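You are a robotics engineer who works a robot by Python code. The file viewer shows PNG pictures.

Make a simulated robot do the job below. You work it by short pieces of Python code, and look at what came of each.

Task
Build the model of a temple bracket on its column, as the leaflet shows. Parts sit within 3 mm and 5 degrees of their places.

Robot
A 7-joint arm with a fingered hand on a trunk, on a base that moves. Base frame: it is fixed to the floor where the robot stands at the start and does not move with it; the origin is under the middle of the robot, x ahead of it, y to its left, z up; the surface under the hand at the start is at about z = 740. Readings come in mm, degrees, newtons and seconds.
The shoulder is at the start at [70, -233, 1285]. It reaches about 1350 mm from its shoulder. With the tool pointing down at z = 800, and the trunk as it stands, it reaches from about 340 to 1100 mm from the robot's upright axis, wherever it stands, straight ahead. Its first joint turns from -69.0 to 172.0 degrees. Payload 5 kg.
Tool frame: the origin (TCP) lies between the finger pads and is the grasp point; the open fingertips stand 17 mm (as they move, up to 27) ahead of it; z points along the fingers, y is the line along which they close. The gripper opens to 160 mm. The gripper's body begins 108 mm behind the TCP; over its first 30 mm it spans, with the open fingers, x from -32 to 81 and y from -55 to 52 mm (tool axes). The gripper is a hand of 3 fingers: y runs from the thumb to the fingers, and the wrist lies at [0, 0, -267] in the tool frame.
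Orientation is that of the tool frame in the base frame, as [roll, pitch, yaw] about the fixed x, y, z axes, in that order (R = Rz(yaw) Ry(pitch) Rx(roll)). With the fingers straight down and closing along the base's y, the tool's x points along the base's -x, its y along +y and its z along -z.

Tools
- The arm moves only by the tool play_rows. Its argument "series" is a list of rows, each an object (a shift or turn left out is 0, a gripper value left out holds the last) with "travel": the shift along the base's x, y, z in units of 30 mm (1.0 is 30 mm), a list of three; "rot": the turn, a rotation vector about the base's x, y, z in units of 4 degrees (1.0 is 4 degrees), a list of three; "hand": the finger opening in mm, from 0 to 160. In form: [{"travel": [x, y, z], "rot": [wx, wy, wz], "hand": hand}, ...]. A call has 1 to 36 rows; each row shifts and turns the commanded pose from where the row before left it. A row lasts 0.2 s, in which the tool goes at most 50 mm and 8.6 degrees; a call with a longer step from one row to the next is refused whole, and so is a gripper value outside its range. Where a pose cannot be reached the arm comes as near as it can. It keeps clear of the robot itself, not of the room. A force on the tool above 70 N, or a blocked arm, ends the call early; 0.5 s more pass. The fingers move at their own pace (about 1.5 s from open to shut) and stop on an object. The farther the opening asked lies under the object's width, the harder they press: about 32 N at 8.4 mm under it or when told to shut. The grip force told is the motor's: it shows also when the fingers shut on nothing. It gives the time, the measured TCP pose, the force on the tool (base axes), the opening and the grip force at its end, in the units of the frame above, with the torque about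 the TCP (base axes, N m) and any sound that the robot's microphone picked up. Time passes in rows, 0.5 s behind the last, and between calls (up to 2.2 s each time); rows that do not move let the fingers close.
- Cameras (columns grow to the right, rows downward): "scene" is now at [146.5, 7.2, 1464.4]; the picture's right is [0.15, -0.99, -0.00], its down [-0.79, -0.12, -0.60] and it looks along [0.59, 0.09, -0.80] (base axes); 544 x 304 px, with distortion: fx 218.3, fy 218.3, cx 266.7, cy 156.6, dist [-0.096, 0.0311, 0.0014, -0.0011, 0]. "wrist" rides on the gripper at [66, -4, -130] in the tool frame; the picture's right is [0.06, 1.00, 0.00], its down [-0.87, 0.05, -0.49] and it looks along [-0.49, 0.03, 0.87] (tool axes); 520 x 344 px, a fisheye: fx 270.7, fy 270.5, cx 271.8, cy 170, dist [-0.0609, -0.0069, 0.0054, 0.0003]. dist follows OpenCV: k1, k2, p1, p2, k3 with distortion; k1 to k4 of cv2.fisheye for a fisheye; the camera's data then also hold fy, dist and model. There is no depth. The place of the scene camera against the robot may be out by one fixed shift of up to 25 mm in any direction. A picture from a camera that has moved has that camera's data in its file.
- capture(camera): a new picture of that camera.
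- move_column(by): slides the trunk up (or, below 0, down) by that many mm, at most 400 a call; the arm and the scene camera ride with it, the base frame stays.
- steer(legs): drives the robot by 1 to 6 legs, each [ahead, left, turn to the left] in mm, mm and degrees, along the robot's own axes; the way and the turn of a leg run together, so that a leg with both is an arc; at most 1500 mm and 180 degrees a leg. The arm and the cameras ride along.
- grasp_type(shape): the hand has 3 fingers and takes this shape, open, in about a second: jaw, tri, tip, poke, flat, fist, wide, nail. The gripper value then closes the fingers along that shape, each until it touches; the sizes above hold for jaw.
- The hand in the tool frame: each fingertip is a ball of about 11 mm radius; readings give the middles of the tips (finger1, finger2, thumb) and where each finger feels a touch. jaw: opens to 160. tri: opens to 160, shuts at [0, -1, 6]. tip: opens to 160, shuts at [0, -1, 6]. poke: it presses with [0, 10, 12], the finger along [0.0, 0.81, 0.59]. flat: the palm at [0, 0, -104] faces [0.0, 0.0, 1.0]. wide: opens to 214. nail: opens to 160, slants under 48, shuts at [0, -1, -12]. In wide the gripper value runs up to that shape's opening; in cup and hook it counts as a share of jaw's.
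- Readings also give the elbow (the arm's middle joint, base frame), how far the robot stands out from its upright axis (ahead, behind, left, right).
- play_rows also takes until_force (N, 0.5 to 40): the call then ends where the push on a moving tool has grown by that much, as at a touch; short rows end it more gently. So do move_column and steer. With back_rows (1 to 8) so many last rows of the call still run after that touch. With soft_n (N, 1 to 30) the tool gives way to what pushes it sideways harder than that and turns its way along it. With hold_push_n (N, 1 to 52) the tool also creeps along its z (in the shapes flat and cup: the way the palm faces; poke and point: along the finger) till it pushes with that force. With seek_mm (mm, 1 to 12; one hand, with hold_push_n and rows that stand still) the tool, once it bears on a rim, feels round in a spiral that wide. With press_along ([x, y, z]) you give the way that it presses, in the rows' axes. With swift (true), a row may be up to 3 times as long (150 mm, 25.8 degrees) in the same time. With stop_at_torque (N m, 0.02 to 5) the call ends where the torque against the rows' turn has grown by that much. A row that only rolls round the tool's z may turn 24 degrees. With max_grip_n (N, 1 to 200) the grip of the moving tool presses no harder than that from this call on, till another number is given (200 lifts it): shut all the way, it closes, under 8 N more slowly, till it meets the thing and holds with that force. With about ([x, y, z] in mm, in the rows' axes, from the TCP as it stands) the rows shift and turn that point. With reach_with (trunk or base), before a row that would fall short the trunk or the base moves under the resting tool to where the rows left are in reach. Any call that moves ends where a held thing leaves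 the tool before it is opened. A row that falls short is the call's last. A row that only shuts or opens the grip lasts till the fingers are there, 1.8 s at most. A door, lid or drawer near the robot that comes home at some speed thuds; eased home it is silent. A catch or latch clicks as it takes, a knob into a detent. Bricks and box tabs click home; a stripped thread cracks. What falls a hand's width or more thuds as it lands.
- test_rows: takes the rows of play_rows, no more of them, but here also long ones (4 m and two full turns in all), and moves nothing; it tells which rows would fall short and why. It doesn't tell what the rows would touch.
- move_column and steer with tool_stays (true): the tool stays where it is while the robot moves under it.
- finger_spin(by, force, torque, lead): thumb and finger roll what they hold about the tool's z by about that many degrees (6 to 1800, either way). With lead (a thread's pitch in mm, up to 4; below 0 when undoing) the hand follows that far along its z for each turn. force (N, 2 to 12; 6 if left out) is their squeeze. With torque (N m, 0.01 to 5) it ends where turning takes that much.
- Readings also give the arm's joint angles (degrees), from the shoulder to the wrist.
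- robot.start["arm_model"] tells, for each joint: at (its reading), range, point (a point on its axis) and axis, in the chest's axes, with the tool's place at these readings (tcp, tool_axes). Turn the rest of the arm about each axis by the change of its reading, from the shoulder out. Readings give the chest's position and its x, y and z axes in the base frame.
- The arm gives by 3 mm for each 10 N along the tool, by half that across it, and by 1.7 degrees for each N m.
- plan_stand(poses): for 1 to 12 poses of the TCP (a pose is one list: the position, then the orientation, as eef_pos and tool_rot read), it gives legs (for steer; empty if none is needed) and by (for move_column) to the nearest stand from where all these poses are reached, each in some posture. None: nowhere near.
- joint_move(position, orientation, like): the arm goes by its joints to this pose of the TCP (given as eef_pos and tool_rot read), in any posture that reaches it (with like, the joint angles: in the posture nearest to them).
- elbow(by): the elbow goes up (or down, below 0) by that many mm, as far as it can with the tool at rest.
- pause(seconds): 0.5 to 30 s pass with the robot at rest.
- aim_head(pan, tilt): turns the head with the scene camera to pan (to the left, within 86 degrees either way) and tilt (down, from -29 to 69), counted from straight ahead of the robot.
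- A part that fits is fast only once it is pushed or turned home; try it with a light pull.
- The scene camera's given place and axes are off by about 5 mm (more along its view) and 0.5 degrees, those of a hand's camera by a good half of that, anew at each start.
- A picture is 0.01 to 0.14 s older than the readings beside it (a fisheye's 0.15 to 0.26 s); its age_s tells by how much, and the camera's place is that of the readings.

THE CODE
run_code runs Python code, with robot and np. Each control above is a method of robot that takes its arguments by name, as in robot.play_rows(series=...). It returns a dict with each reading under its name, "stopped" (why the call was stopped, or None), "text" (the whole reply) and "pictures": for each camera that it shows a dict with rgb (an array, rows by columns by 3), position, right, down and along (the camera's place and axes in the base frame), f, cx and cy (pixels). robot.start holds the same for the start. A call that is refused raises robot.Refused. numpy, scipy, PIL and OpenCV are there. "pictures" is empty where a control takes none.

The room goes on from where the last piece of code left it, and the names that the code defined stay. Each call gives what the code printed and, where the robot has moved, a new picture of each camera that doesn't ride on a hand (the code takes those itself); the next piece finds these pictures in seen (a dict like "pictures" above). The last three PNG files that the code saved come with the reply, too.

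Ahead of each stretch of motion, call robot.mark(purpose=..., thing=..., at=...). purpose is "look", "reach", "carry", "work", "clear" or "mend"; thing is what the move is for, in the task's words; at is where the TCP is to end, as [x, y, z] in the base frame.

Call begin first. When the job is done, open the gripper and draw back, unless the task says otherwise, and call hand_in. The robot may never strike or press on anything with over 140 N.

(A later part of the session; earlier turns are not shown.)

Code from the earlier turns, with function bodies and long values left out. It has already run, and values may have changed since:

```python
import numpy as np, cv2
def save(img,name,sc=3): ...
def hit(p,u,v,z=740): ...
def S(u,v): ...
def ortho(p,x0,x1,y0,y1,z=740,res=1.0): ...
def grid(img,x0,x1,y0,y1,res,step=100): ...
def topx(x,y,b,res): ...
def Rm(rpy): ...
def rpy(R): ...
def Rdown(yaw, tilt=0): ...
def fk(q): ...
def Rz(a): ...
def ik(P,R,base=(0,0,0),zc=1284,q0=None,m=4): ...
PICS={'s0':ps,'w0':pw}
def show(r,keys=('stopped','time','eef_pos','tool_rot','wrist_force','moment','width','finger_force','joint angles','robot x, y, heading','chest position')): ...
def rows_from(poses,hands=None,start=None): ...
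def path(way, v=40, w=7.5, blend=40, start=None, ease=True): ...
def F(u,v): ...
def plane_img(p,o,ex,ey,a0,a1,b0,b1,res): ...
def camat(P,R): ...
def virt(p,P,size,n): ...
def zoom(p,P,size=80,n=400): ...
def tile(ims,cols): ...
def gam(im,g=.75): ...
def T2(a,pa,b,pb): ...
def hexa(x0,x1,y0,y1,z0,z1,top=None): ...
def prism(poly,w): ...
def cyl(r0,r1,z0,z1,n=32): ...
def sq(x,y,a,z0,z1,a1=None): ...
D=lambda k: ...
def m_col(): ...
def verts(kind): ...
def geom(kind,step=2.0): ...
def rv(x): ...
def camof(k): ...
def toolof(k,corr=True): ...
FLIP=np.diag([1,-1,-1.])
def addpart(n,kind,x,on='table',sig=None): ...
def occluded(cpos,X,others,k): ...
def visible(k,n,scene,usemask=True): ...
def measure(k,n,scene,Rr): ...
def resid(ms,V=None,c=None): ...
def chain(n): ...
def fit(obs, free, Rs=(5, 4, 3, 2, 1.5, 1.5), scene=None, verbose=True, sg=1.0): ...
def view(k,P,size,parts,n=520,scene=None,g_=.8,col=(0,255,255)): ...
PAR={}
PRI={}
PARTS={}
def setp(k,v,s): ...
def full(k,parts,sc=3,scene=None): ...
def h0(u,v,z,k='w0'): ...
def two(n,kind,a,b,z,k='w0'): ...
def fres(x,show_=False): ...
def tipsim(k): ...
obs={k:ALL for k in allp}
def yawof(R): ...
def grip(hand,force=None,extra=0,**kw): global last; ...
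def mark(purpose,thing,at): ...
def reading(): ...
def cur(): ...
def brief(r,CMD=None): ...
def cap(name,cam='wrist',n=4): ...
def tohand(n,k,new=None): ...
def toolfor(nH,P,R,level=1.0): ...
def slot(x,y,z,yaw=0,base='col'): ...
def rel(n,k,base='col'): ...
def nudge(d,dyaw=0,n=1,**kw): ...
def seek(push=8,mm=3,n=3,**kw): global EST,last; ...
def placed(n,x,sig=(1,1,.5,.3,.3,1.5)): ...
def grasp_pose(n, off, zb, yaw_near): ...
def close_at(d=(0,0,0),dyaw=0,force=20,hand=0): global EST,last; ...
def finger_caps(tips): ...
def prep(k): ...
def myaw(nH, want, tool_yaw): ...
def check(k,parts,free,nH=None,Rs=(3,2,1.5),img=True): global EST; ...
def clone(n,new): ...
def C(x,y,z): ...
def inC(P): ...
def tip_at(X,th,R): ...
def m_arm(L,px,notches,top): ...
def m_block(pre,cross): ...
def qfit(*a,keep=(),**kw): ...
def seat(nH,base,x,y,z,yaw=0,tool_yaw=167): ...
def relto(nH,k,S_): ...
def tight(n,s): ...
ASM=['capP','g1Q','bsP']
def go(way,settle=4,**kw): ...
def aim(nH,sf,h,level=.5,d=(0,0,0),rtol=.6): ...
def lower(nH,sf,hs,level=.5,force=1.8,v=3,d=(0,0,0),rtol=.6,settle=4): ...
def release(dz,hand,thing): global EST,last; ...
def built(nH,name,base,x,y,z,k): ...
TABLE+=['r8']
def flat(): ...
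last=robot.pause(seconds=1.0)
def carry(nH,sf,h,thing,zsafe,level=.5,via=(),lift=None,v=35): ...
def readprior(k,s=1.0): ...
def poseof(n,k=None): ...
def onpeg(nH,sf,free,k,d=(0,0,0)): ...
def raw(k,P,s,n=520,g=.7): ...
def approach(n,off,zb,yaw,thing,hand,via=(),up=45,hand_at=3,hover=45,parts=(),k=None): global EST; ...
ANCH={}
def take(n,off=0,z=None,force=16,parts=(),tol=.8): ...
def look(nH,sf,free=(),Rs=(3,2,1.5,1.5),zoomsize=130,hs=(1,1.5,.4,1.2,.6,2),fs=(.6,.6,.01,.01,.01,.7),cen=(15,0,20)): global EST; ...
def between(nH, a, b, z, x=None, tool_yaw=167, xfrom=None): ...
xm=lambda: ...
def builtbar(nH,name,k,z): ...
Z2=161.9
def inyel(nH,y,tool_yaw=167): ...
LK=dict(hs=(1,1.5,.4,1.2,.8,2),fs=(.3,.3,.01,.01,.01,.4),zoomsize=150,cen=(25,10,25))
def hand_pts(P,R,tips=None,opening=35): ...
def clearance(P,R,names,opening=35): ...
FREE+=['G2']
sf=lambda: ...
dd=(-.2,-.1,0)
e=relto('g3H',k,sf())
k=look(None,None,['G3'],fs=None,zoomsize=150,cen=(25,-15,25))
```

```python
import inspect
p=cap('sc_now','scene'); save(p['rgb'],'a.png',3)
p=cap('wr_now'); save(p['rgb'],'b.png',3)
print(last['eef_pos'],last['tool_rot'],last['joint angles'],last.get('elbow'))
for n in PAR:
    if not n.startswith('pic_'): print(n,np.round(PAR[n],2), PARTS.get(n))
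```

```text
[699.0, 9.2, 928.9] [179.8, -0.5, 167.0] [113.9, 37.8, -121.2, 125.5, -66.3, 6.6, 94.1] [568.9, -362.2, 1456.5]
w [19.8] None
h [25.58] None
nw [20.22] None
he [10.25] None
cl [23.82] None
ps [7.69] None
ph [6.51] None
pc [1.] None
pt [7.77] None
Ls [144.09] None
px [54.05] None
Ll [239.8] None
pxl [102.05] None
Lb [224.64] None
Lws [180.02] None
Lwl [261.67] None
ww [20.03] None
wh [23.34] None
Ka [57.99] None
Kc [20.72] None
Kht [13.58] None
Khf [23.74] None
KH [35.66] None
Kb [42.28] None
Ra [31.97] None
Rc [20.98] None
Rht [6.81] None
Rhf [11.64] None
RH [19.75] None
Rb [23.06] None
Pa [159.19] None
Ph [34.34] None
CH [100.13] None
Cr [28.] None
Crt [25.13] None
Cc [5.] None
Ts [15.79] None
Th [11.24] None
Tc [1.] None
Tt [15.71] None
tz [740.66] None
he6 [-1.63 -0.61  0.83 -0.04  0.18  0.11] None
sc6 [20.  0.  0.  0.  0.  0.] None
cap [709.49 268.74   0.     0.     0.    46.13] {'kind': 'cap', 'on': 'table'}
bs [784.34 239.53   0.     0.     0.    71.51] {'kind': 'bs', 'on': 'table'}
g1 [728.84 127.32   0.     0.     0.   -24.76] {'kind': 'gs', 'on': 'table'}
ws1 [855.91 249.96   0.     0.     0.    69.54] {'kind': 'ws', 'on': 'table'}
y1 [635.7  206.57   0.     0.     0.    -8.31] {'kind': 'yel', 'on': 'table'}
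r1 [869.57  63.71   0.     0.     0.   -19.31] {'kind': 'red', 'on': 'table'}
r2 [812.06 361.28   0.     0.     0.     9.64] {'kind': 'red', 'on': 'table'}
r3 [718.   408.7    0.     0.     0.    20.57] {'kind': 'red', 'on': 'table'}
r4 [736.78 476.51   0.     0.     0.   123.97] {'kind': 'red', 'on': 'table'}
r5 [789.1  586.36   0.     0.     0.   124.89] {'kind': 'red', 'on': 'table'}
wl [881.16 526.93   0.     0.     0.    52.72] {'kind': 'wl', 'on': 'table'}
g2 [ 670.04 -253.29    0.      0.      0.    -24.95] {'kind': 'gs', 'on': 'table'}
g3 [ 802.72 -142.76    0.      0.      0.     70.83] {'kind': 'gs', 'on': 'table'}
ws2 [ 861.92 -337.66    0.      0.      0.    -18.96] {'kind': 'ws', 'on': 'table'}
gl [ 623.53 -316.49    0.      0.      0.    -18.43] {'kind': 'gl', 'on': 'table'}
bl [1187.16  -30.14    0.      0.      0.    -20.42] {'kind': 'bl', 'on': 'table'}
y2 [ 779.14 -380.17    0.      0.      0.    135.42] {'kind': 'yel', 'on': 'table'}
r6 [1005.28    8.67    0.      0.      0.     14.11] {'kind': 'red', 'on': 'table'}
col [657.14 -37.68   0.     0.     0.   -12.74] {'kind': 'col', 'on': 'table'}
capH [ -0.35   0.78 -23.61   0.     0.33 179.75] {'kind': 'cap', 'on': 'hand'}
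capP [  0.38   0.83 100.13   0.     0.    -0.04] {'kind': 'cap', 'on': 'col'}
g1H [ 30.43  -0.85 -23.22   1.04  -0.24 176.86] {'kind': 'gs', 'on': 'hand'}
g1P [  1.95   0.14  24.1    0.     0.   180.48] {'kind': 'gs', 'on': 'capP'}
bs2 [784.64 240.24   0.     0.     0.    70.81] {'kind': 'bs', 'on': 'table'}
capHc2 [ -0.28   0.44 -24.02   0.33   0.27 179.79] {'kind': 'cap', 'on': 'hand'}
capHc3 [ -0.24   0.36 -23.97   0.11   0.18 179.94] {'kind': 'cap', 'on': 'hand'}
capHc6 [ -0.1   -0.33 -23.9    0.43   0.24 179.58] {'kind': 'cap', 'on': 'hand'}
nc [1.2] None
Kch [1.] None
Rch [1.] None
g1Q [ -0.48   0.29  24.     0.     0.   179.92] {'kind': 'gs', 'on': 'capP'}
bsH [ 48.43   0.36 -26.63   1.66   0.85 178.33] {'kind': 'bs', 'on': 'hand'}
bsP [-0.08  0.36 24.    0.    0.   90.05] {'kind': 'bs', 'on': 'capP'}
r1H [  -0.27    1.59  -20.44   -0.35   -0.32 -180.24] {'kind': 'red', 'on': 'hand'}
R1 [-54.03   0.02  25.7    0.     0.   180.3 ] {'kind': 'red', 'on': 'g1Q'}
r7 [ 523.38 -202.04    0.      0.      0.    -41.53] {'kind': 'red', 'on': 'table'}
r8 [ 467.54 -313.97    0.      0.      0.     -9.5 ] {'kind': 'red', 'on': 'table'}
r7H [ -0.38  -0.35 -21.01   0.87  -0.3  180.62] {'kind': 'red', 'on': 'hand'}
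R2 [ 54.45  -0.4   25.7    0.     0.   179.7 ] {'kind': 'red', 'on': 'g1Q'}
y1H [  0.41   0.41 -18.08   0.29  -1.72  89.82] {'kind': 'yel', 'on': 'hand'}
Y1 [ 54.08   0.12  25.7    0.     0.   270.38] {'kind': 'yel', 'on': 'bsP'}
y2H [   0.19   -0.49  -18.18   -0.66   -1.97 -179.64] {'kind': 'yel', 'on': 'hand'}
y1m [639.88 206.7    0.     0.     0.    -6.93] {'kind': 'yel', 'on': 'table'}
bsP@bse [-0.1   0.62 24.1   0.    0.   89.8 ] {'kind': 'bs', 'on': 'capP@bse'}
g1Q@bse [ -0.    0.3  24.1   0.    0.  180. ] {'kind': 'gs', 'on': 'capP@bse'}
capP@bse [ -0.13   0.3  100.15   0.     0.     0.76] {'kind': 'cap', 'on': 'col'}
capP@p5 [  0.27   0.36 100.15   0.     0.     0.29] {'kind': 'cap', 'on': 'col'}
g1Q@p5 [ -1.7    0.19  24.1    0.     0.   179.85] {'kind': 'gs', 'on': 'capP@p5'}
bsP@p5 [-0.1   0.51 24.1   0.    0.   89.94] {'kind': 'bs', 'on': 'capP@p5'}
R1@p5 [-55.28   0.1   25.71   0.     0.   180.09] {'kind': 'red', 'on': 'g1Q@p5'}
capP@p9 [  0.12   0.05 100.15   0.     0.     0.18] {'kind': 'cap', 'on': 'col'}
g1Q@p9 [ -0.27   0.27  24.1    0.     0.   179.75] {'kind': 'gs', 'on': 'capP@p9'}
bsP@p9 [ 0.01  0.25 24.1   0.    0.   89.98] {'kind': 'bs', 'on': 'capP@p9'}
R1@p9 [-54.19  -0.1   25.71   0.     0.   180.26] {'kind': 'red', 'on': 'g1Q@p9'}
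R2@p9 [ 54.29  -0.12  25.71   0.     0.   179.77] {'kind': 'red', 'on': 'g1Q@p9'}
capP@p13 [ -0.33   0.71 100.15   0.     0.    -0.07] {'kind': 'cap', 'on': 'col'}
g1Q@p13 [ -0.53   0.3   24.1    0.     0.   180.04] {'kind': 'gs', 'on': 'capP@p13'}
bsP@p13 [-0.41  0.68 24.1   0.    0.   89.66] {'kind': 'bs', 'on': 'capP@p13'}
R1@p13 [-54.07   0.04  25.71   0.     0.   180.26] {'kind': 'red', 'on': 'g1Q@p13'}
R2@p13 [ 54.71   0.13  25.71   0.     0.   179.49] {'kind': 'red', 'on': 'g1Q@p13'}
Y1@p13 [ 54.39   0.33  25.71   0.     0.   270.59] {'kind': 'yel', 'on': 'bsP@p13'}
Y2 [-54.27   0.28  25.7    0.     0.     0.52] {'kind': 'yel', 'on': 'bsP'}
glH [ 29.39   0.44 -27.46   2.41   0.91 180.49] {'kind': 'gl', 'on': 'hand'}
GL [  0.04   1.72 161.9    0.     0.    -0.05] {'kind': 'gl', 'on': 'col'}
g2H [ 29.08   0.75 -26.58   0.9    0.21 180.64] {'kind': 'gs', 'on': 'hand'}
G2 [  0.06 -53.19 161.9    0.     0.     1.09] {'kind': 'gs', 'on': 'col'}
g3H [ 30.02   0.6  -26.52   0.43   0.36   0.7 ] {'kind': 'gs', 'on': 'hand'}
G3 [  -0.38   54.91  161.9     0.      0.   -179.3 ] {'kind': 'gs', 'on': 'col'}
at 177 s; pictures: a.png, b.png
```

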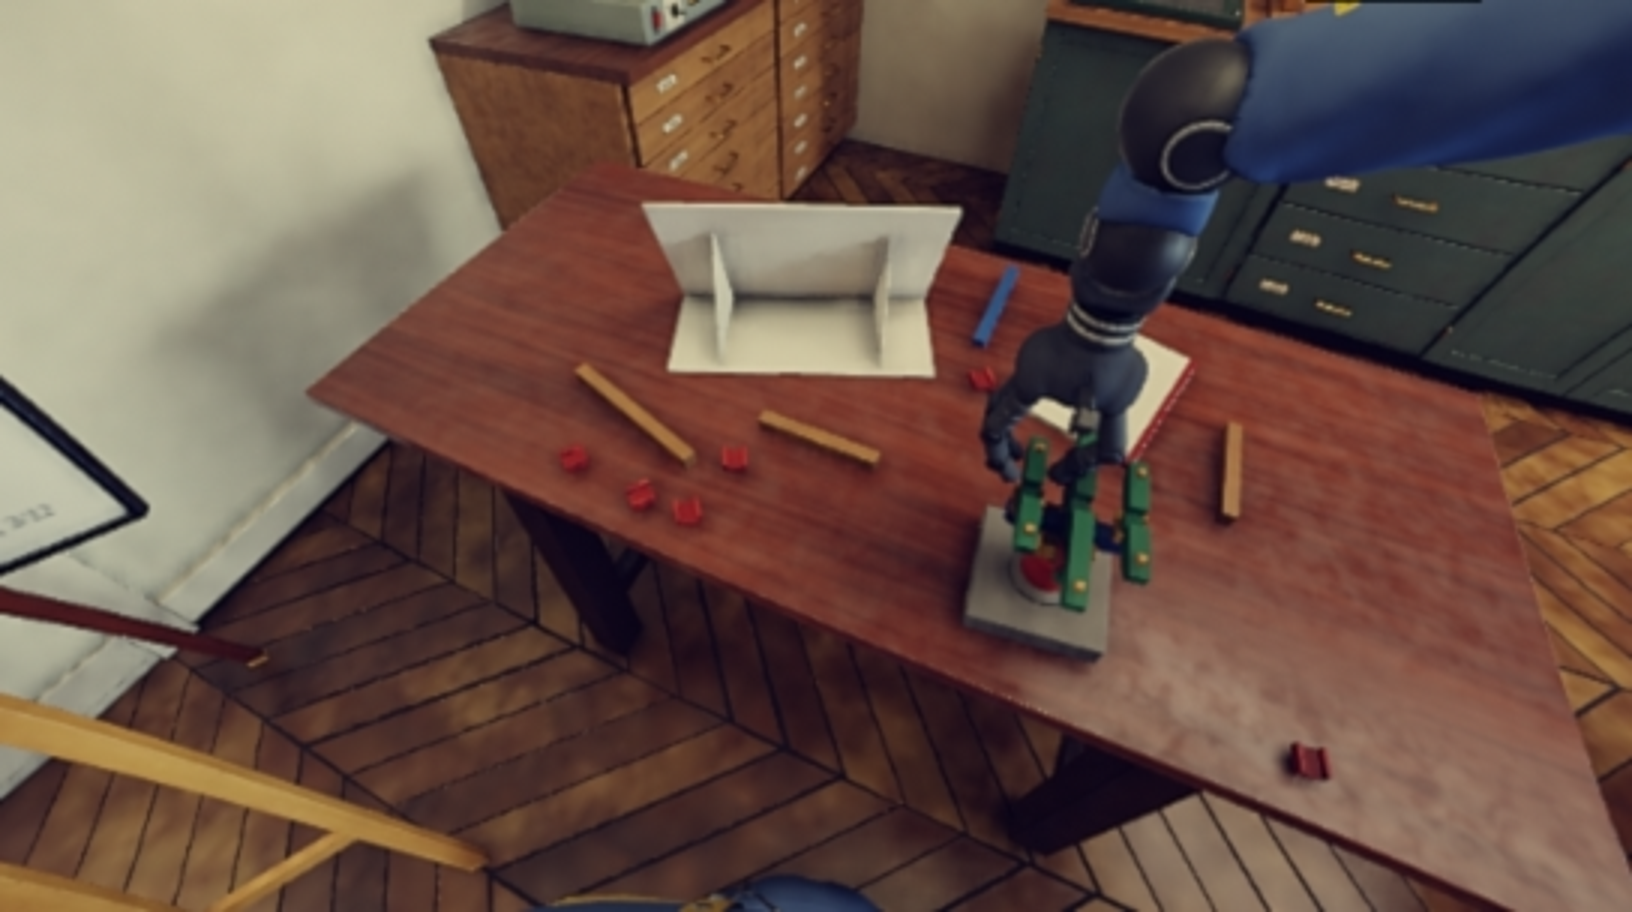

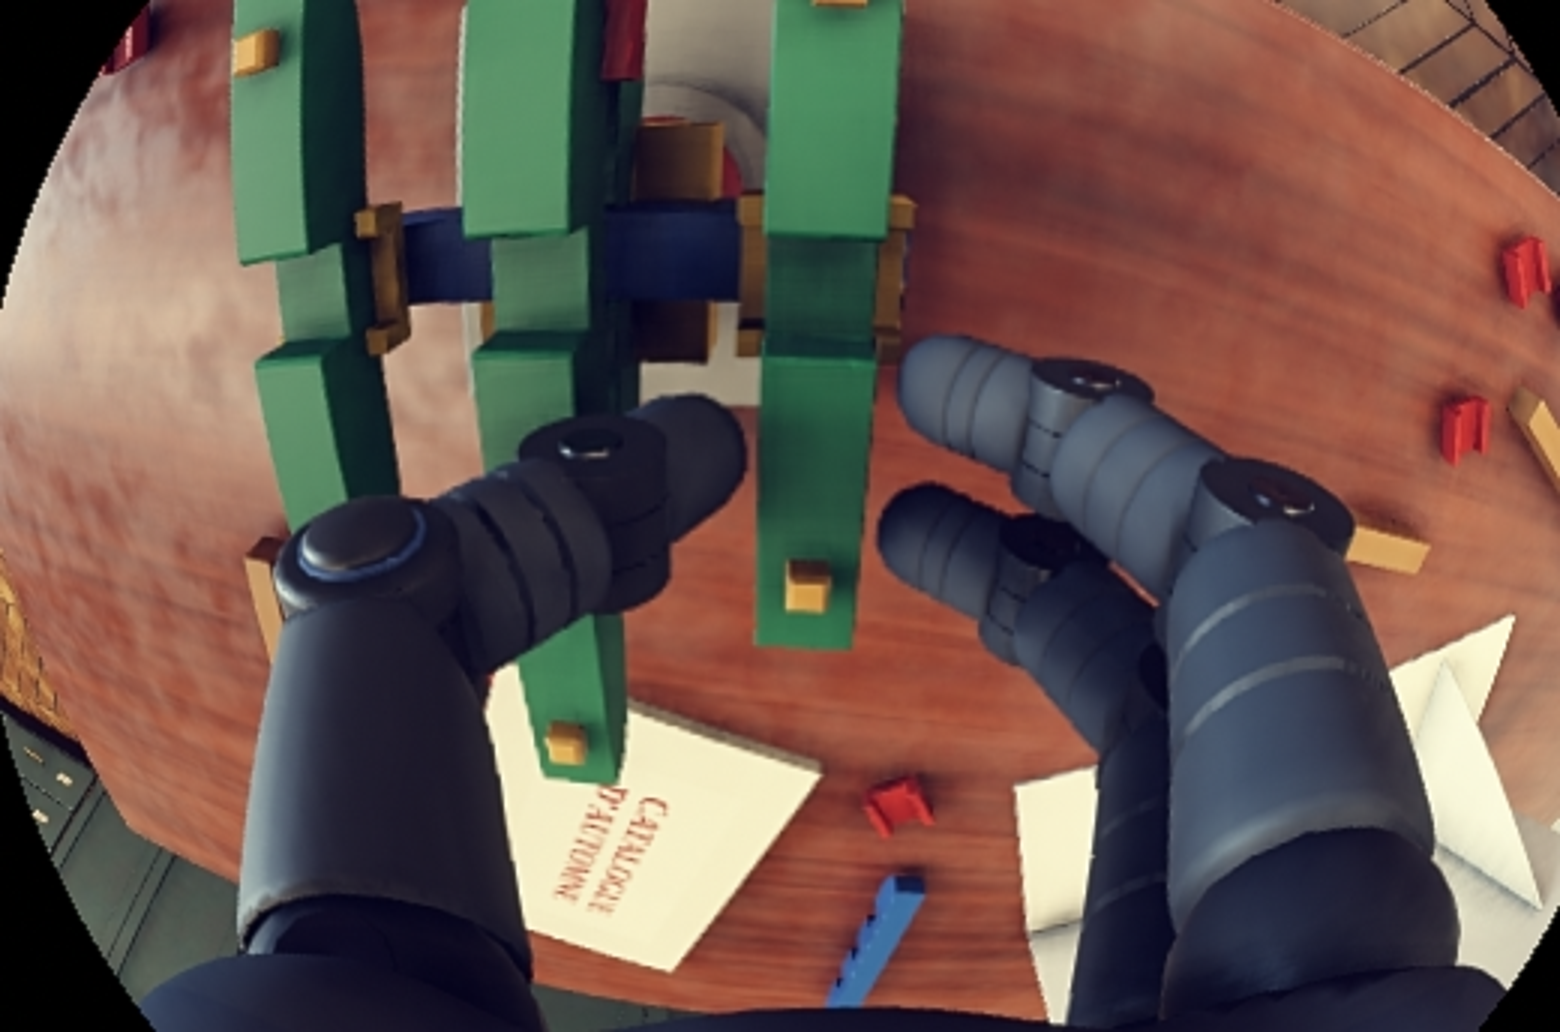

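```python
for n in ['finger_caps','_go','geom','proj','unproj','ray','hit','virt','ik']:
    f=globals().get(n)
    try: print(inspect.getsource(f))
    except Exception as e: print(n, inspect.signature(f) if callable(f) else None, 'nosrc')
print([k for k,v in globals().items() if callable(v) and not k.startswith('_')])
print(list(PICS))
X=geom('bl')['X']; print(X.shape, X.min(0), X.max(0))
import matplotlib
```

```text
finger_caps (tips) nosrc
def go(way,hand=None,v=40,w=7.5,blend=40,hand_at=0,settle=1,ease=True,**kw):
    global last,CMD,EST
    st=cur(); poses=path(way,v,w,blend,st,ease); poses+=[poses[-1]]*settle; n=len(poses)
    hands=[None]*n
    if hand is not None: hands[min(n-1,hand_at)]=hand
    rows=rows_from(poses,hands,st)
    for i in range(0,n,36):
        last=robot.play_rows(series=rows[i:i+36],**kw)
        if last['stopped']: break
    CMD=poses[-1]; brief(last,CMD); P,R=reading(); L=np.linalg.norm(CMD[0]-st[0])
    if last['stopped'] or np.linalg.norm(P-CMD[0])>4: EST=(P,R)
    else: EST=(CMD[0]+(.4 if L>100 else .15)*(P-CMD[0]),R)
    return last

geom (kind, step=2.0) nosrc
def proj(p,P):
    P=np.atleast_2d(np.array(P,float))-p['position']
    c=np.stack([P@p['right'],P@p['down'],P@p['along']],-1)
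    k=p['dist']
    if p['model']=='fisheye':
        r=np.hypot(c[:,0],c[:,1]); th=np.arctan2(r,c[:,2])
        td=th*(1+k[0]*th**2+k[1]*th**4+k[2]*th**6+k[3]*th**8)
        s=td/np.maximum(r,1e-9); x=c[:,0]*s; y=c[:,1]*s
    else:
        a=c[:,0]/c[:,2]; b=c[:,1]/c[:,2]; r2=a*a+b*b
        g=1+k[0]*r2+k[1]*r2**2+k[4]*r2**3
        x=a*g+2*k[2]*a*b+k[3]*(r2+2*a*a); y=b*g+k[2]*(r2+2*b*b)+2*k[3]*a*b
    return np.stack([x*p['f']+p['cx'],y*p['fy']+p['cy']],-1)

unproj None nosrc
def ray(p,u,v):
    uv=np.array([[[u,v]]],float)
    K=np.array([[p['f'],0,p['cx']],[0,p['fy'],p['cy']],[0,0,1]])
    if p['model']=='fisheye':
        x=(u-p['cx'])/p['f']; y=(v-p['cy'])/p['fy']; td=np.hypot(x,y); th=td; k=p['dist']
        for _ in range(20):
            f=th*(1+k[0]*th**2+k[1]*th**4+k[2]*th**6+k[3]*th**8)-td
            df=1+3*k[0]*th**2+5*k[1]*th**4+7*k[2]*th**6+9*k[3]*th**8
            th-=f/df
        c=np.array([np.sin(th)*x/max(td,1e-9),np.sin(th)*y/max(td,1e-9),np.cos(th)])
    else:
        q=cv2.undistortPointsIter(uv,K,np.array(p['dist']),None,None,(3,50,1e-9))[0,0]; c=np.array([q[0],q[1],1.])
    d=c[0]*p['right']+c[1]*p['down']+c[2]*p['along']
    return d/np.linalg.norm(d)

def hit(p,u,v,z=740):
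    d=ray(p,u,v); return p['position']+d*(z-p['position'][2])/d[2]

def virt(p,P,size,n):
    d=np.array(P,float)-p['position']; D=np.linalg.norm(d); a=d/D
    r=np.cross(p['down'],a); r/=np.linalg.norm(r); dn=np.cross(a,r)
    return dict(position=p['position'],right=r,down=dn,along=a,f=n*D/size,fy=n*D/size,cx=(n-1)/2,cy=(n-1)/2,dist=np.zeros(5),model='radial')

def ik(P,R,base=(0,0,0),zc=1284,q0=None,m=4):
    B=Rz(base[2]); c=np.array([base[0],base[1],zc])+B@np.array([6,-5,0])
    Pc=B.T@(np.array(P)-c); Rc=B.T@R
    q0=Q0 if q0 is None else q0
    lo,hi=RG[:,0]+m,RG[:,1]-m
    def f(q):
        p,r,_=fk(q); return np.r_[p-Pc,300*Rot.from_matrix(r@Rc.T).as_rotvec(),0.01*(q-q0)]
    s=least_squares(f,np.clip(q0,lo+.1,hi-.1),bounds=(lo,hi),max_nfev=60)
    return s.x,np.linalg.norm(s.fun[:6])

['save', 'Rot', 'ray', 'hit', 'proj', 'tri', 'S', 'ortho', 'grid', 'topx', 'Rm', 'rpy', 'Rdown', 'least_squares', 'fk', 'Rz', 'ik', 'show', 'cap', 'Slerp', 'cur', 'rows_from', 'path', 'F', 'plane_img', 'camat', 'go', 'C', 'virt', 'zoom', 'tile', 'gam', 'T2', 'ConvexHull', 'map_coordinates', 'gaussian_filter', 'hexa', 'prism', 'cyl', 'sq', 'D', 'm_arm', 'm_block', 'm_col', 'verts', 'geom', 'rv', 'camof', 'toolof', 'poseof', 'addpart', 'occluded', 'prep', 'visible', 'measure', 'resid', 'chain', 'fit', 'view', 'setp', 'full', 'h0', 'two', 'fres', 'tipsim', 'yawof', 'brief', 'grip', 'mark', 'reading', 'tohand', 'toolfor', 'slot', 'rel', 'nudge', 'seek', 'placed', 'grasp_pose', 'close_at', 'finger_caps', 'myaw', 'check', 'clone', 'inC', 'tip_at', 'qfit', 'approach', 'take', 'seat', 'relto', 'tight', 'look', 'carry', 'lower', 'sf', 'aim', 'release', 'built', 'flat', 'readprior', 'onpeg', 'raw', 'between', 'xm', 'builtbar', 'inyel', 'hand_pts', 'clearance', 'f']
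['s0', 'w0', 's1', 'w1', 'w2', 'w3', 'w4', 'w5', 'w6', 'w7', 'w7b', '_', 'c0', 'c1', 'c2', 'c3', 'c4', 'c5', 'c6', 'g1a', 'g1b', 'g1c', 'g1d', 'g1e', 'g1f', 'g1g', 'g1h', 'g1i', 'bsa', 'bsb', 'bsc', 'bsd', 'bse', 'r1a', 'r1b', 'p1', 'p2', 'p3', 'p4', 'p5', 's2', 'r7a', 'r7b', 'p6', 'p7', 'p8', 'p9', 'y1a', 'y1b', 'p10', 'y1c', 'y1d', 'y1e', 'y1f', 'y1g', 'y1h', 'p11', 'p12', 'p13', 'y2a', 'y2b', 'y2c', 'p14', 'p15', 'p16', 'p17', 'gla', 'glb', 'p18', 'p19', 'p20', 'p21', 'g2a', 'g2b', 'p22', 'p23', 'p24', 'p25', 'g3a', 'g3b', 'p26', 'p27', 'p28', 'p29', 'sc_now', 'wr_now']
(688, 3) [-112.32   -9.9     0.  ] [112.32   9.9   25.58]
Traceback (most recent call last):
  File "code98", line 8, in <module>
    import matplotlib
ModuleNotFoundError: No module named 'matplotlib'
at 177 s; pictures: none, as the robot has not moved
```

```python
ps=camof('sc_now') if False else PICS['sc_now']; pw=PICS['wr_now']
tz=D('tz')
print('scene base corner',hit(ps,934/3-.33,377/3-.33,tz+3),'junction',hit(ps,925/3-.33,298/3-.33,tz+3))
print('wrist base corner',hit(pw,1015/3-.33,787/3-.33,tz+3),'junction',hit(pw,1030/3-.33,935/3-.33,tz+3))
print('scene r6',hit(ps,983/3-.33,379/3-.33,tz+12),'wrist r6',hit(pw,897/3-.33,805/3-.33,tz+12))
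for z in (940,960,980,1000,1020): print(z,hit(ps,962/3-.33,209/3-.33,z),hit(ps,643/3-.33,204/3-.33,z))
ims=[]
for k in ['g3a','p26','w3','w4','w5','w6','s0','s1']:
    p=PICS[k]; print(k,p['position']); ims.append(zoom(p,[1110,60,850],450,400)[0])
save(np.vstack([np.hstack(ims[:4]),np.hstack(ims[4:])]),'a.png',1)
print(finger_caps([[15,28.5,6],[-15,28.5,6],[0,-28.5,5]]))
```

```text
scene base corner [985.45  83.77 743.66] junction [1179.82   94.12  743.66]
wrist base corner [1012.23   78.29  743.66] junction [1206.34   94.58  743.66]
scene r6 [979.97   9.67 752.66] wrist r6 [1001.32    6.88  752.66]
940 [1143.64   66.95  940.  ] [1112.25  542.17  940.  ]
960 [1109.52   72.52  960.  ] [1079.32  529.74  960.  ]
980 [1075.39   78.09  980.  ] [1046.38  517.3   980.  ]
1000 [1041.27   83.67 1000.  ] [1013.45  504.86 1000.  ]
1020 [1007.14   89.24 1020.  ] [ 980.51  492.43 1020.  ]
g3a [ 809.7 -105.3  897.2]
p26 [ 633.9   21.2 1074.8]
w3 [1266.6  261.2 1160.7]
w4 [ 919.9  266.1 1139.9]
w5 [ 714.3   -8.8 1141.6]
w6 [ 686.1  107.9 1029.1]
s0 [ 146.5    7.2 1464.4]
s1 [ 411.6  380.4 1464.3]
[(array([15. , 28.5,  6. ]), np.float64(10.0)), (array([15.  , 31.36,  3.71]), np.float64(10.285714285714286)), (array([15.  , 34.21,  1.43]), np.float64(10.571428571428571)), (array([15.  , 37.07, -0.86]), np.float64(10.857142857142858)), (array([15.  , 39.93, -3.14]), np.float64(11.142857142857142)), (array([15.  , 42.79, -5.43]), np.float64(11.428571428571429)), (array([15.  , 45.64, -7.71]), np.float64(11.714285714285714)), (array([ 15. ,  48.5, -10. ]), np.float64(12.0)), (array([ 15. ,  48.5, -10. ]), np.float64(12.0)), (array([ 15.  ,  51.36, -13.71]), np.float64(12.285714285714286)), (array([ 15.  ,  54.21, -17.43]), np.float64(12.571428571428571)), (array([ 15.  ,  57.07, -21.14]),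 np.float64(12.857142857142858)), (array([ 15.  ,  59.93, -24.86]), np.float64(13.142857142857142)), (array([ 15.  ,  62.79, -28.57]), np.float64(13.428571428571429)), (array([ 15.  ,  65.64, -32.29]), np.float64(13.714285714285714)), (array([ 15. ,  68.5, -36. ]), np.float64(14.0)), (array([ 15. ,  68.5, -36. ]), np.float64(14.0)), (array([ 15.  ,  65.05, -46.86]), np.float64(14.142857142857142)), (array([ 15.  ,  61.61, -57.71]), np.float64(14.285714285714286)), (array([ 15.  ,  58.16, -68.57]), np.float64(14.428571428571429)), (array([ 15.  ,  54.71, -79.43]), np.float64(14.571428571428571)), (array([ 15.  ,  51.27, -90.29]), np.float64(14.714285714285714)), (array([  15.  ,   47.82, -101.14]), np.float64(14.857142857142858)), (array([  15.  ,   44.38, -112.  ]), np.float64(15.0)), (array([-15. ,  28.5,   6. ]), np.float64(10.0)), (array([-15.  ,  31.36,   3.71]), np.float64(10.285714285714286)), (array([-15.  ,  34.21,   1.43]), np.float64(10.571428571428571)), (array([-15.  ,  37.07,  -0.86]), np.float64(10.857142857142858)), (array([-15.  ,  39.93,  -3.14]), np.float64(11.142857142857142)), (array([-15.  ,  42.79,  -5.43]), np.float64(11.428571428571429)), (array([-15.  ,  45.64,  -7.71]), np.float64(11.714285714285714)), (array([-15. ,  48.5, -10. ]), np.float64(12.0)), (array([-15. ,  48.5, -10. ]), np.float64(12.0)), (array([-15.  ,  51.36, -13.71]), np.float64(12.285714285714286)), (array([-15.  ,  54.21, -17.43]), np.float64(12.571428571428571)), (array([-15.  ,  57.07, -21.14]), np.float64(12.857142857142858)), (array([-15.  ,  59.93, -24.86]), np.float64(13.142857142857142)), (array([-15.  ,  62.79, -28.57]), np.float64(13.428571428571429)), (array([-15.  ,  65.64, -32.29]), np.float64(13.714285714285714)), (array([-15. ,  68.5, -36. ]), np.float64(14.0)), (array([-15.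 ,  68.5, -36. ]), np.float64(14.0)), (array([-15.  ,  65.05, -46.86]), np.float64(14.142857142857142)), (array([-15.  ,  61.61, -57.71]), np.float64(14.285714285714286)), (array([-15.  ,  58.16, -68.57]), np.float64(14.428571428571429)), (array([-15.  ,  54.71, -79.43]), np.float64(14.571428571428571)), (array([-15.  ,  51.27, -90.29]), np.float64(14.714285714285714)), (array([ -15.  ,   47.82, -101.14]), np.float64(14.857142857142858)), (array([ -15.  ,   44.38, -112.  ]), np.float64(15.0)), (array([  0. , -28.5,   5. ]), np.float64(11.5)), (array([  0.  , -30.93,   2.86]), np.float64(11.785714285714286)), (array([  0.  , -33.36,   0.71]), np.float64(12.071428571428571)), (array([  0.  , -35.79,  -1.43]), np.float64(12.357142857142858)), (array([  0.  , -38.21,  -3.57]), np.float64(12.642857142857142)), (array([  0.  , -40.64,  -5.71]), np.float64(12.928571428571429)), (array([  0.  , -43.07,  -7.86]), np.float64(13.214285714285714)), (array([  0. , -45.5, -10. ]), np.float64(13.5)), (array([  0. , -45.5, -10. ]), np.float64(13.5)), (array([  0.  , -48.36, -14.  ]), np.float64(13.714285714285714)), (array([  0.  , -51.21, -18.  ]), np.float64(13.928571428571429)), (array([  0.  , -54.07, -22.  ]), np.float64(14.142857142857142)), (array([  0.  , -56.93, -26.  ]), np.float64(14.357142857142858)), (array([  0.  , -59.79, -30.  ]), np.float64(14.571428571428571)), (array([  0.  , -62.64, -34.  ]), np.float64(14.785714285714285)), (array([  0. , -65.5, -38. ]), np.float64(15.0)), (array([  0. , -65.5, -38. ]), np.float64(15.0)), (array([  0.  , -62.2 , -48.57]), np.float64(15.285714285714286)), (array([  0.  , -58.89, -59.14]), np.float64(15.571428571428571)), (array([  0.  , -55.59, -69.71]), np.float64(15.857142857142858)), (array([  0.  , -52.29, -80.29]), np.float64(16.142857142857142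)), (array([  0.  , -48.98, -90.86]), np.float64(16.428571428571427)), (array([   0.  ,  -45.68, -101.43]), np.float64(16.714285714285715)), (array([   0.  ,  -42.38, -112.  ]), np.float64(17.0))]
at 177 s; pictures: a.png
```

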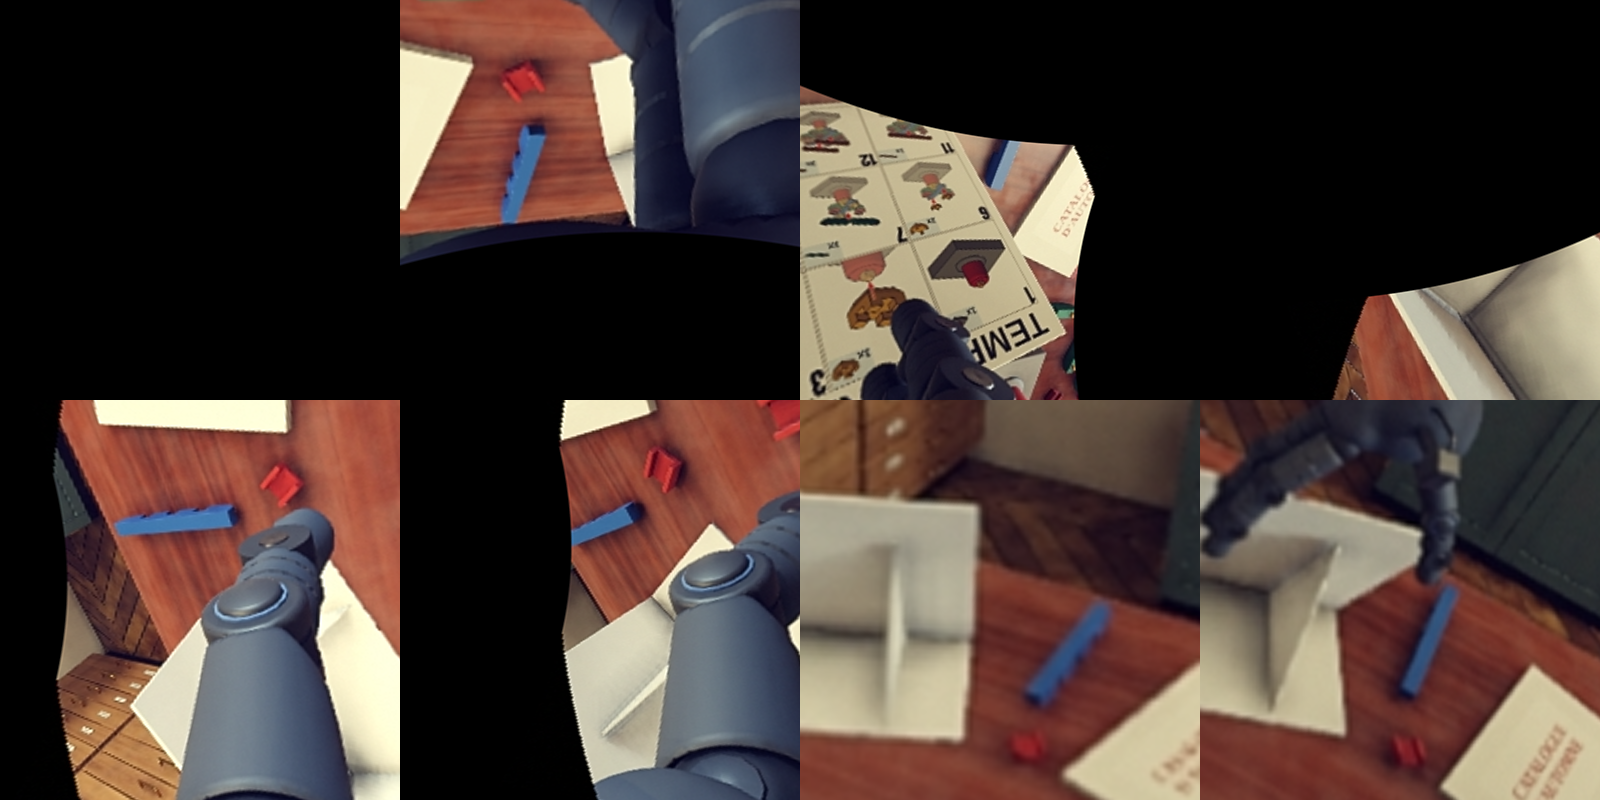

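```python
def leaf_pts():
    out=[]
    for s in np.linspace(0,1,60):
        a=np.array([1206,94.6,743])*(1-s)+np.array([1063,82,1000])*s
        for t in list(range(0,100,5))+list(range(100,440,15)): out.append(a+t*np.array([-.075,1,0]))
    for x in np.arange(1012,1206,5):
        for t in range(0,440,8): out.append(np.array([x,78.3+(x-1012)*.085,745])+t*np.array([-.075,1,0]))
    return np.array(out)
LP=leaf_pts()
from scipy.spatial import cKDTree
LT=cKDTree(LP)
def pathclear(way,opening=36,held=None,names=None,start=None,**kw):
    poses=path(way,v=8,w=3,start=start,**kw); names=names or ASM+TABLE; res={}
    trees={n:cKDTree(geom(PARTS[n]['kind'])['X']@poseof(n)[1].T+poseof(n)[0]) for n in names}; trees['leaf']=LT
    for P,R in poses:
        H=hand_pts(P,R,opening=opening); X=np.array([h[0] for h in H]); r=np.array([h[1] for h in H])
        if held:
            x=PAR[held]; B=R@FLIP; Y=geom(PARTS[held]['kind'])['X'][::3]@(B@rv([x[3],x[4],0])@Rz(x[5])).T+P+B@x[:3]
        for n,t in trees.items():
            d=(t.query(X)[0]-r).min()
            if d<res.get(n,(1e9,))[0]: res[n]=(round(float(d),1),np.round(P).tolist())
            if held:
                d=t.query(Y)[0].min()
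                if d<res.get(n+'*',(1e9,))[0]: res[n+'*']=(round(float(d),1),np.round(P).tolist())
    for n,v in sorted(res.items(),key=lambda a:a[1][0])[:7]: print('  ',n,v)
G=grasp_pose('bl',-90.5,21.5,160); print(G[0],yawof(G[1]))
P,R=cur()
way=[(P+[0,0,58],R),((850,-25,985),Rdown(164)),((1080,-25,860),G[1]),(G[0]+[-2,-5,42],G[1])]
pathclear(way,blend=35)
pathclear([G],start=way[-1])
print(robot.test_rows(series=rows_from(path(way+[G])))['text'])
# side view of the model
X=geom('bl')['X']; im=np.full((200,1000,3),255,np.uint8)
for x,y,z in X: cv2.circle(im,(int(500+4*x),int(160-4*z)),1,(0,0,0),-1)
save(im,'a.png',1)
```

```text
[1102.35    1.44  767.76] 159.57519859532906
   GL (-2.6, [699.0, 10.0, 933.0])
   G3 (7.6, [699.0, 10.0, 933.0])
   R1 (10.8, [699.0, 10.0, 933.0])
   Y1 (11.7, [699.0, 10.0, 933.0])
   leaf (20.7, [1100.0, -4.0, 810.0])
   g1Q (29.4, [699.0, 10.0, 933.0])
   bsP (29.4, [699.0, 10.0, 933.0])
   bl (7.9, [1102.0, 1.0, 768.0])
   leaf (20.8, [1101.0, -3.0, 806.0])
   r6 (59.6, [1102.0, 1.0, 768.0])
   GL (247.8, [1101.0, -3.0, 806.0])
   ws1 (262.2, [1102.0, 1.0, 768.0])
   G3 (274.2, [1101.0, -3.0, 806.0])
   col (291.1, [1102.0, 1.0, 768.0])
every row is in reach
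fingertips at the last pose, as now bent (base frame): [[1096.0, 28.0, 761.0], [1124.0, 18.0, 762.0], [1093.0, -23.0, 763.0]]
at 177 s; pictures: scene, a.png
```

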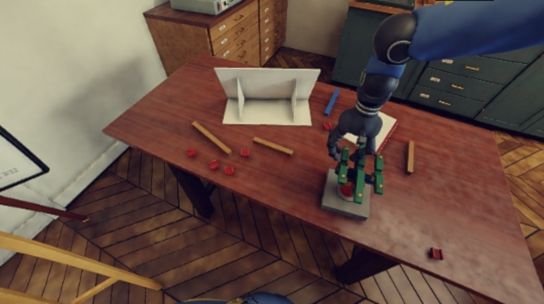

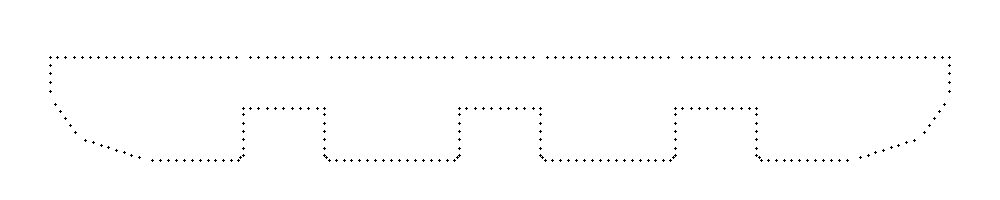

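```python
FREE=FREE+['G3'] if 'G3' not in FREE else FREE
G=grasp_pose('bl',-91.5,20,160); P,R=cur()
mark('clear','short green arm',P+[0,0,58])
mark('reach','long blue arm',G[0])
way=[(P+[0,0,62],R),((850,-25,987),Rdown(164)),((1078,-25,860),G[1]),(G[0]+[-1,-3,38],G[1])]
go(way,hand=36,hand_at=3,blend=30,settle=4)
k='bla'; cap(k); ps_=['bl','r6']; obs[k]=ps_
PRI['pic_'+k]=(PRI['pic_'+k][0],np.array([1.5,1.5,1.2,.08,.08,.08])); tight('bl',[5,5,.01,.01,.01,3]); tight('r6',[4,4,.01,.01,.01,4])
qfit({k:ps_},['bl','r6','pic_'+k],Rs=(9,7,5,3,2,1.5),keep=['bl','r6','pic_'+k])
EST=toolof(k); tohand('bl',k); save(full(k,ps_),'a.png',1)
```

```text
t=182.0 stop=None read=[1100.3   -1.4  803.9] yaw=159.54 tilt=[0.25, 0.08] F=[0.4, -0.2, -0.3] M=[0.01, 0.01, -0.01] w=37.0 grip=0.1 err=[-0.1 -0.2 -0.3] [0.08, -0.25, -0.03]
  > mean force: [0.19, -0.26, -0.35]
n 291 wsum 200 med|e| 0.21
  bl [1187.08, -31.23, 0.0, 0.0, 0.0, -20.54] +- [1.39, 1.38, 0.01, 0.01, 0.01, 0.11]
  r6 [1004.6, 8.54, 0.0, 0.0, 0.0, 14.37] +- [1.42, 1.42, 0.01, 0.01, 0.01, 2.23]
  pic_bla [0.08, -0.47, -0.99, 0.04, -0.01, -0.04] +- [1.35, 1.35, 0.6, 0.08, 0.08, 0.08]
in hand [-91.42  -1.95 -62.75   0.16  -0.21 179.91]
at 182 s; pictures: scene, a.png
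```

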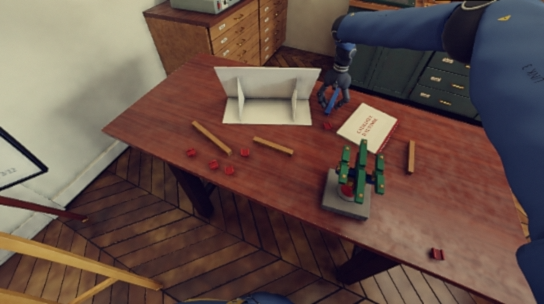

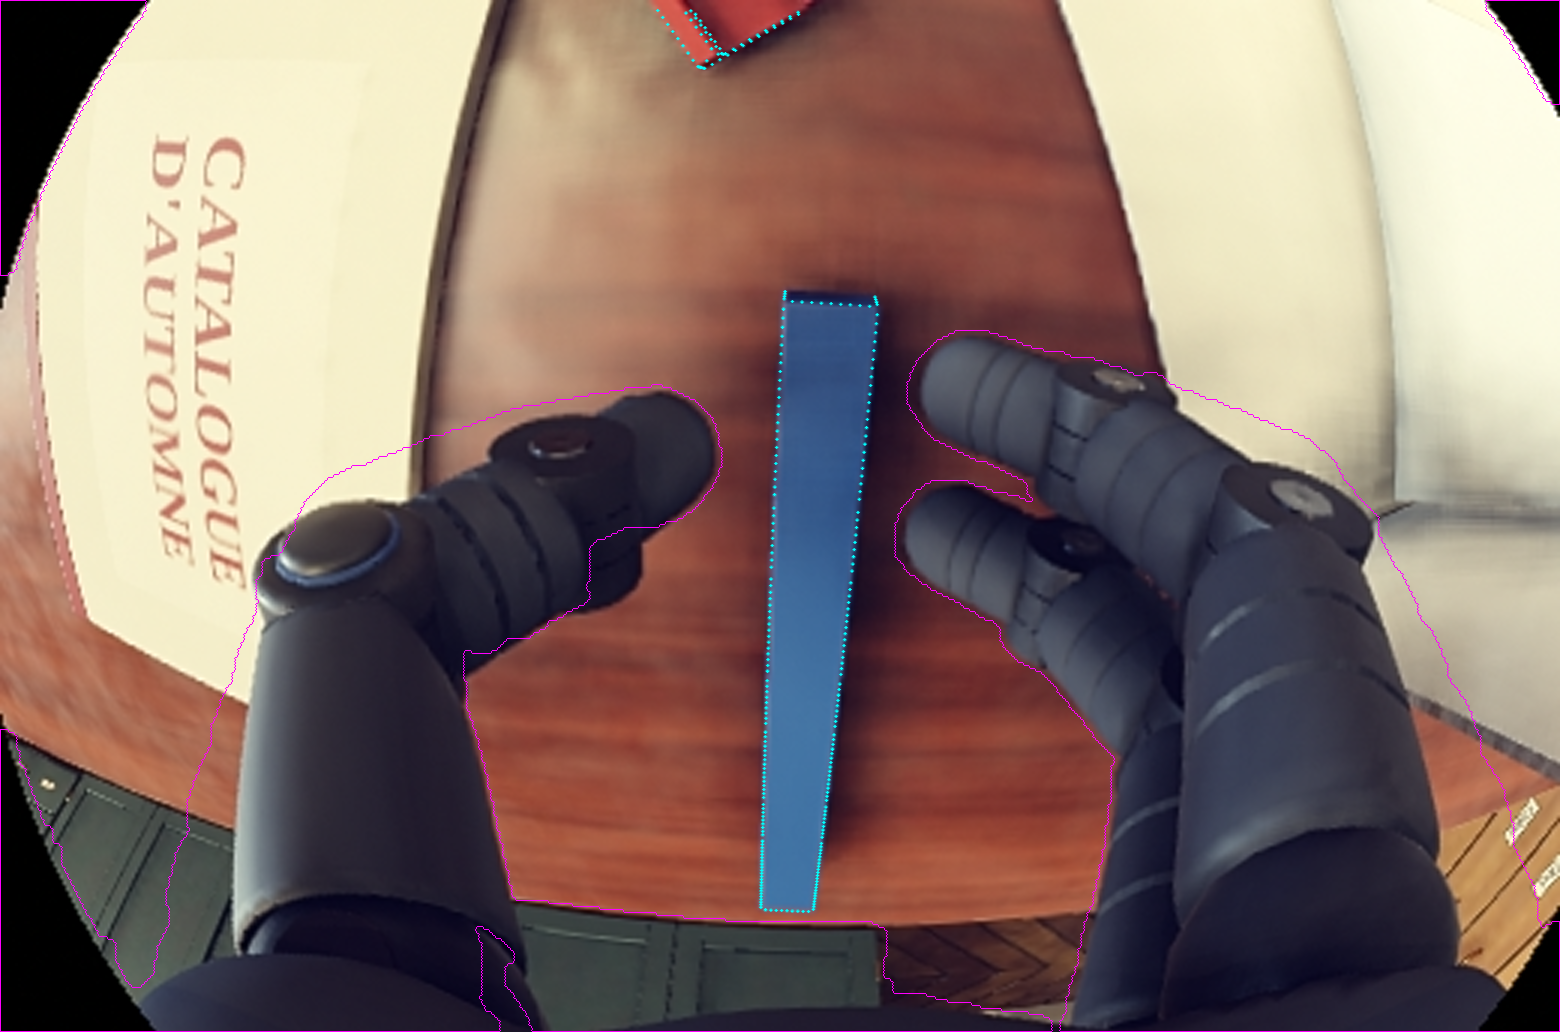

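```python
G=grasp_pose('bl',-91.5,20,160); print(G[0])
go([G],v=20,settle=3)
k='bla2'; cap(k); obs[k]=['bl']
PRI['pic_'+k]=(PRI['pic_'+k][0],np.array([1.5,1.5,1.2,.08,.08,.08])); tight('bl',[1,1,.01,.01,.01,.5])
qfit({k:['bl']},['bl','pic_'+k],Rs=(4,3,2,1.5),keep=['bl','pic_'+k]); EST=toolof(k); tohand('bl',k)
take('bl',off=-91.5,z=-25.6,force=30)
save(full('blb',['blH']),'a.png',1)
```

```text
[1101.4     0.88  766.26]
t=183.3 stop=None read=[1102.4    1.   766.2] yaw=159.58 tilt=[-0.01, 0.11] F=[0.8, 0.4, 0.5] M=[0.02, -0.01, 0.0] w=37.0 grip=0.1 err=[ 1.   0.1 -0. ] [0.11, 0.01, 0.12]
  > mean force: [-0.26, -0.43, -0.18]
n 216 wsum 171 med|e| 0.15
  bl [1187.16, -30.96, 0.0, 0.0, 0.0, -20.51] +- [0.84, 0.84, 0.01, 0.01, 0.01, 0.1]
  pic_bla2 [-0.75, -1.4, -0.35, 0.02, 0.07, 0.02] +- [0.86, 0.86, 0.63, 0.08, 0.08, 0.08]
in hand [-91.37  -0.64 -24.24   0.09   0.06 179.92]
t=185.1 stop=None read=[1100.6    1.5  766.8] yaw=159.62 tilt=[-0.02, 0.11] F=[0.3, -0.5, 0.4] M=[0.03, -0.01, 0.01] w=17.1 grip=30.1
  > touch: [[14.9, 9.4, 5.9], [-15.4, 10.1, 6.0], [0.2, -11.6, 3.5]]
  tips [[15.0, 17.4, 5.7], [-15.4, 17.1, 5.7], [-0.2, -19.4, 3.9]]
n 188 wsum 143 med|e| 0.17
  blH [-92.02, -0.95, -25.05, 0.12, -0.05, 181.06] +- [0.52, 0.61, 0.55, 1.39, 0.42, 0.07]
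bottom over table 0.55
anchor [-25.38   0.09   0.06]
at 185 s; pictures: scene, a.png
```

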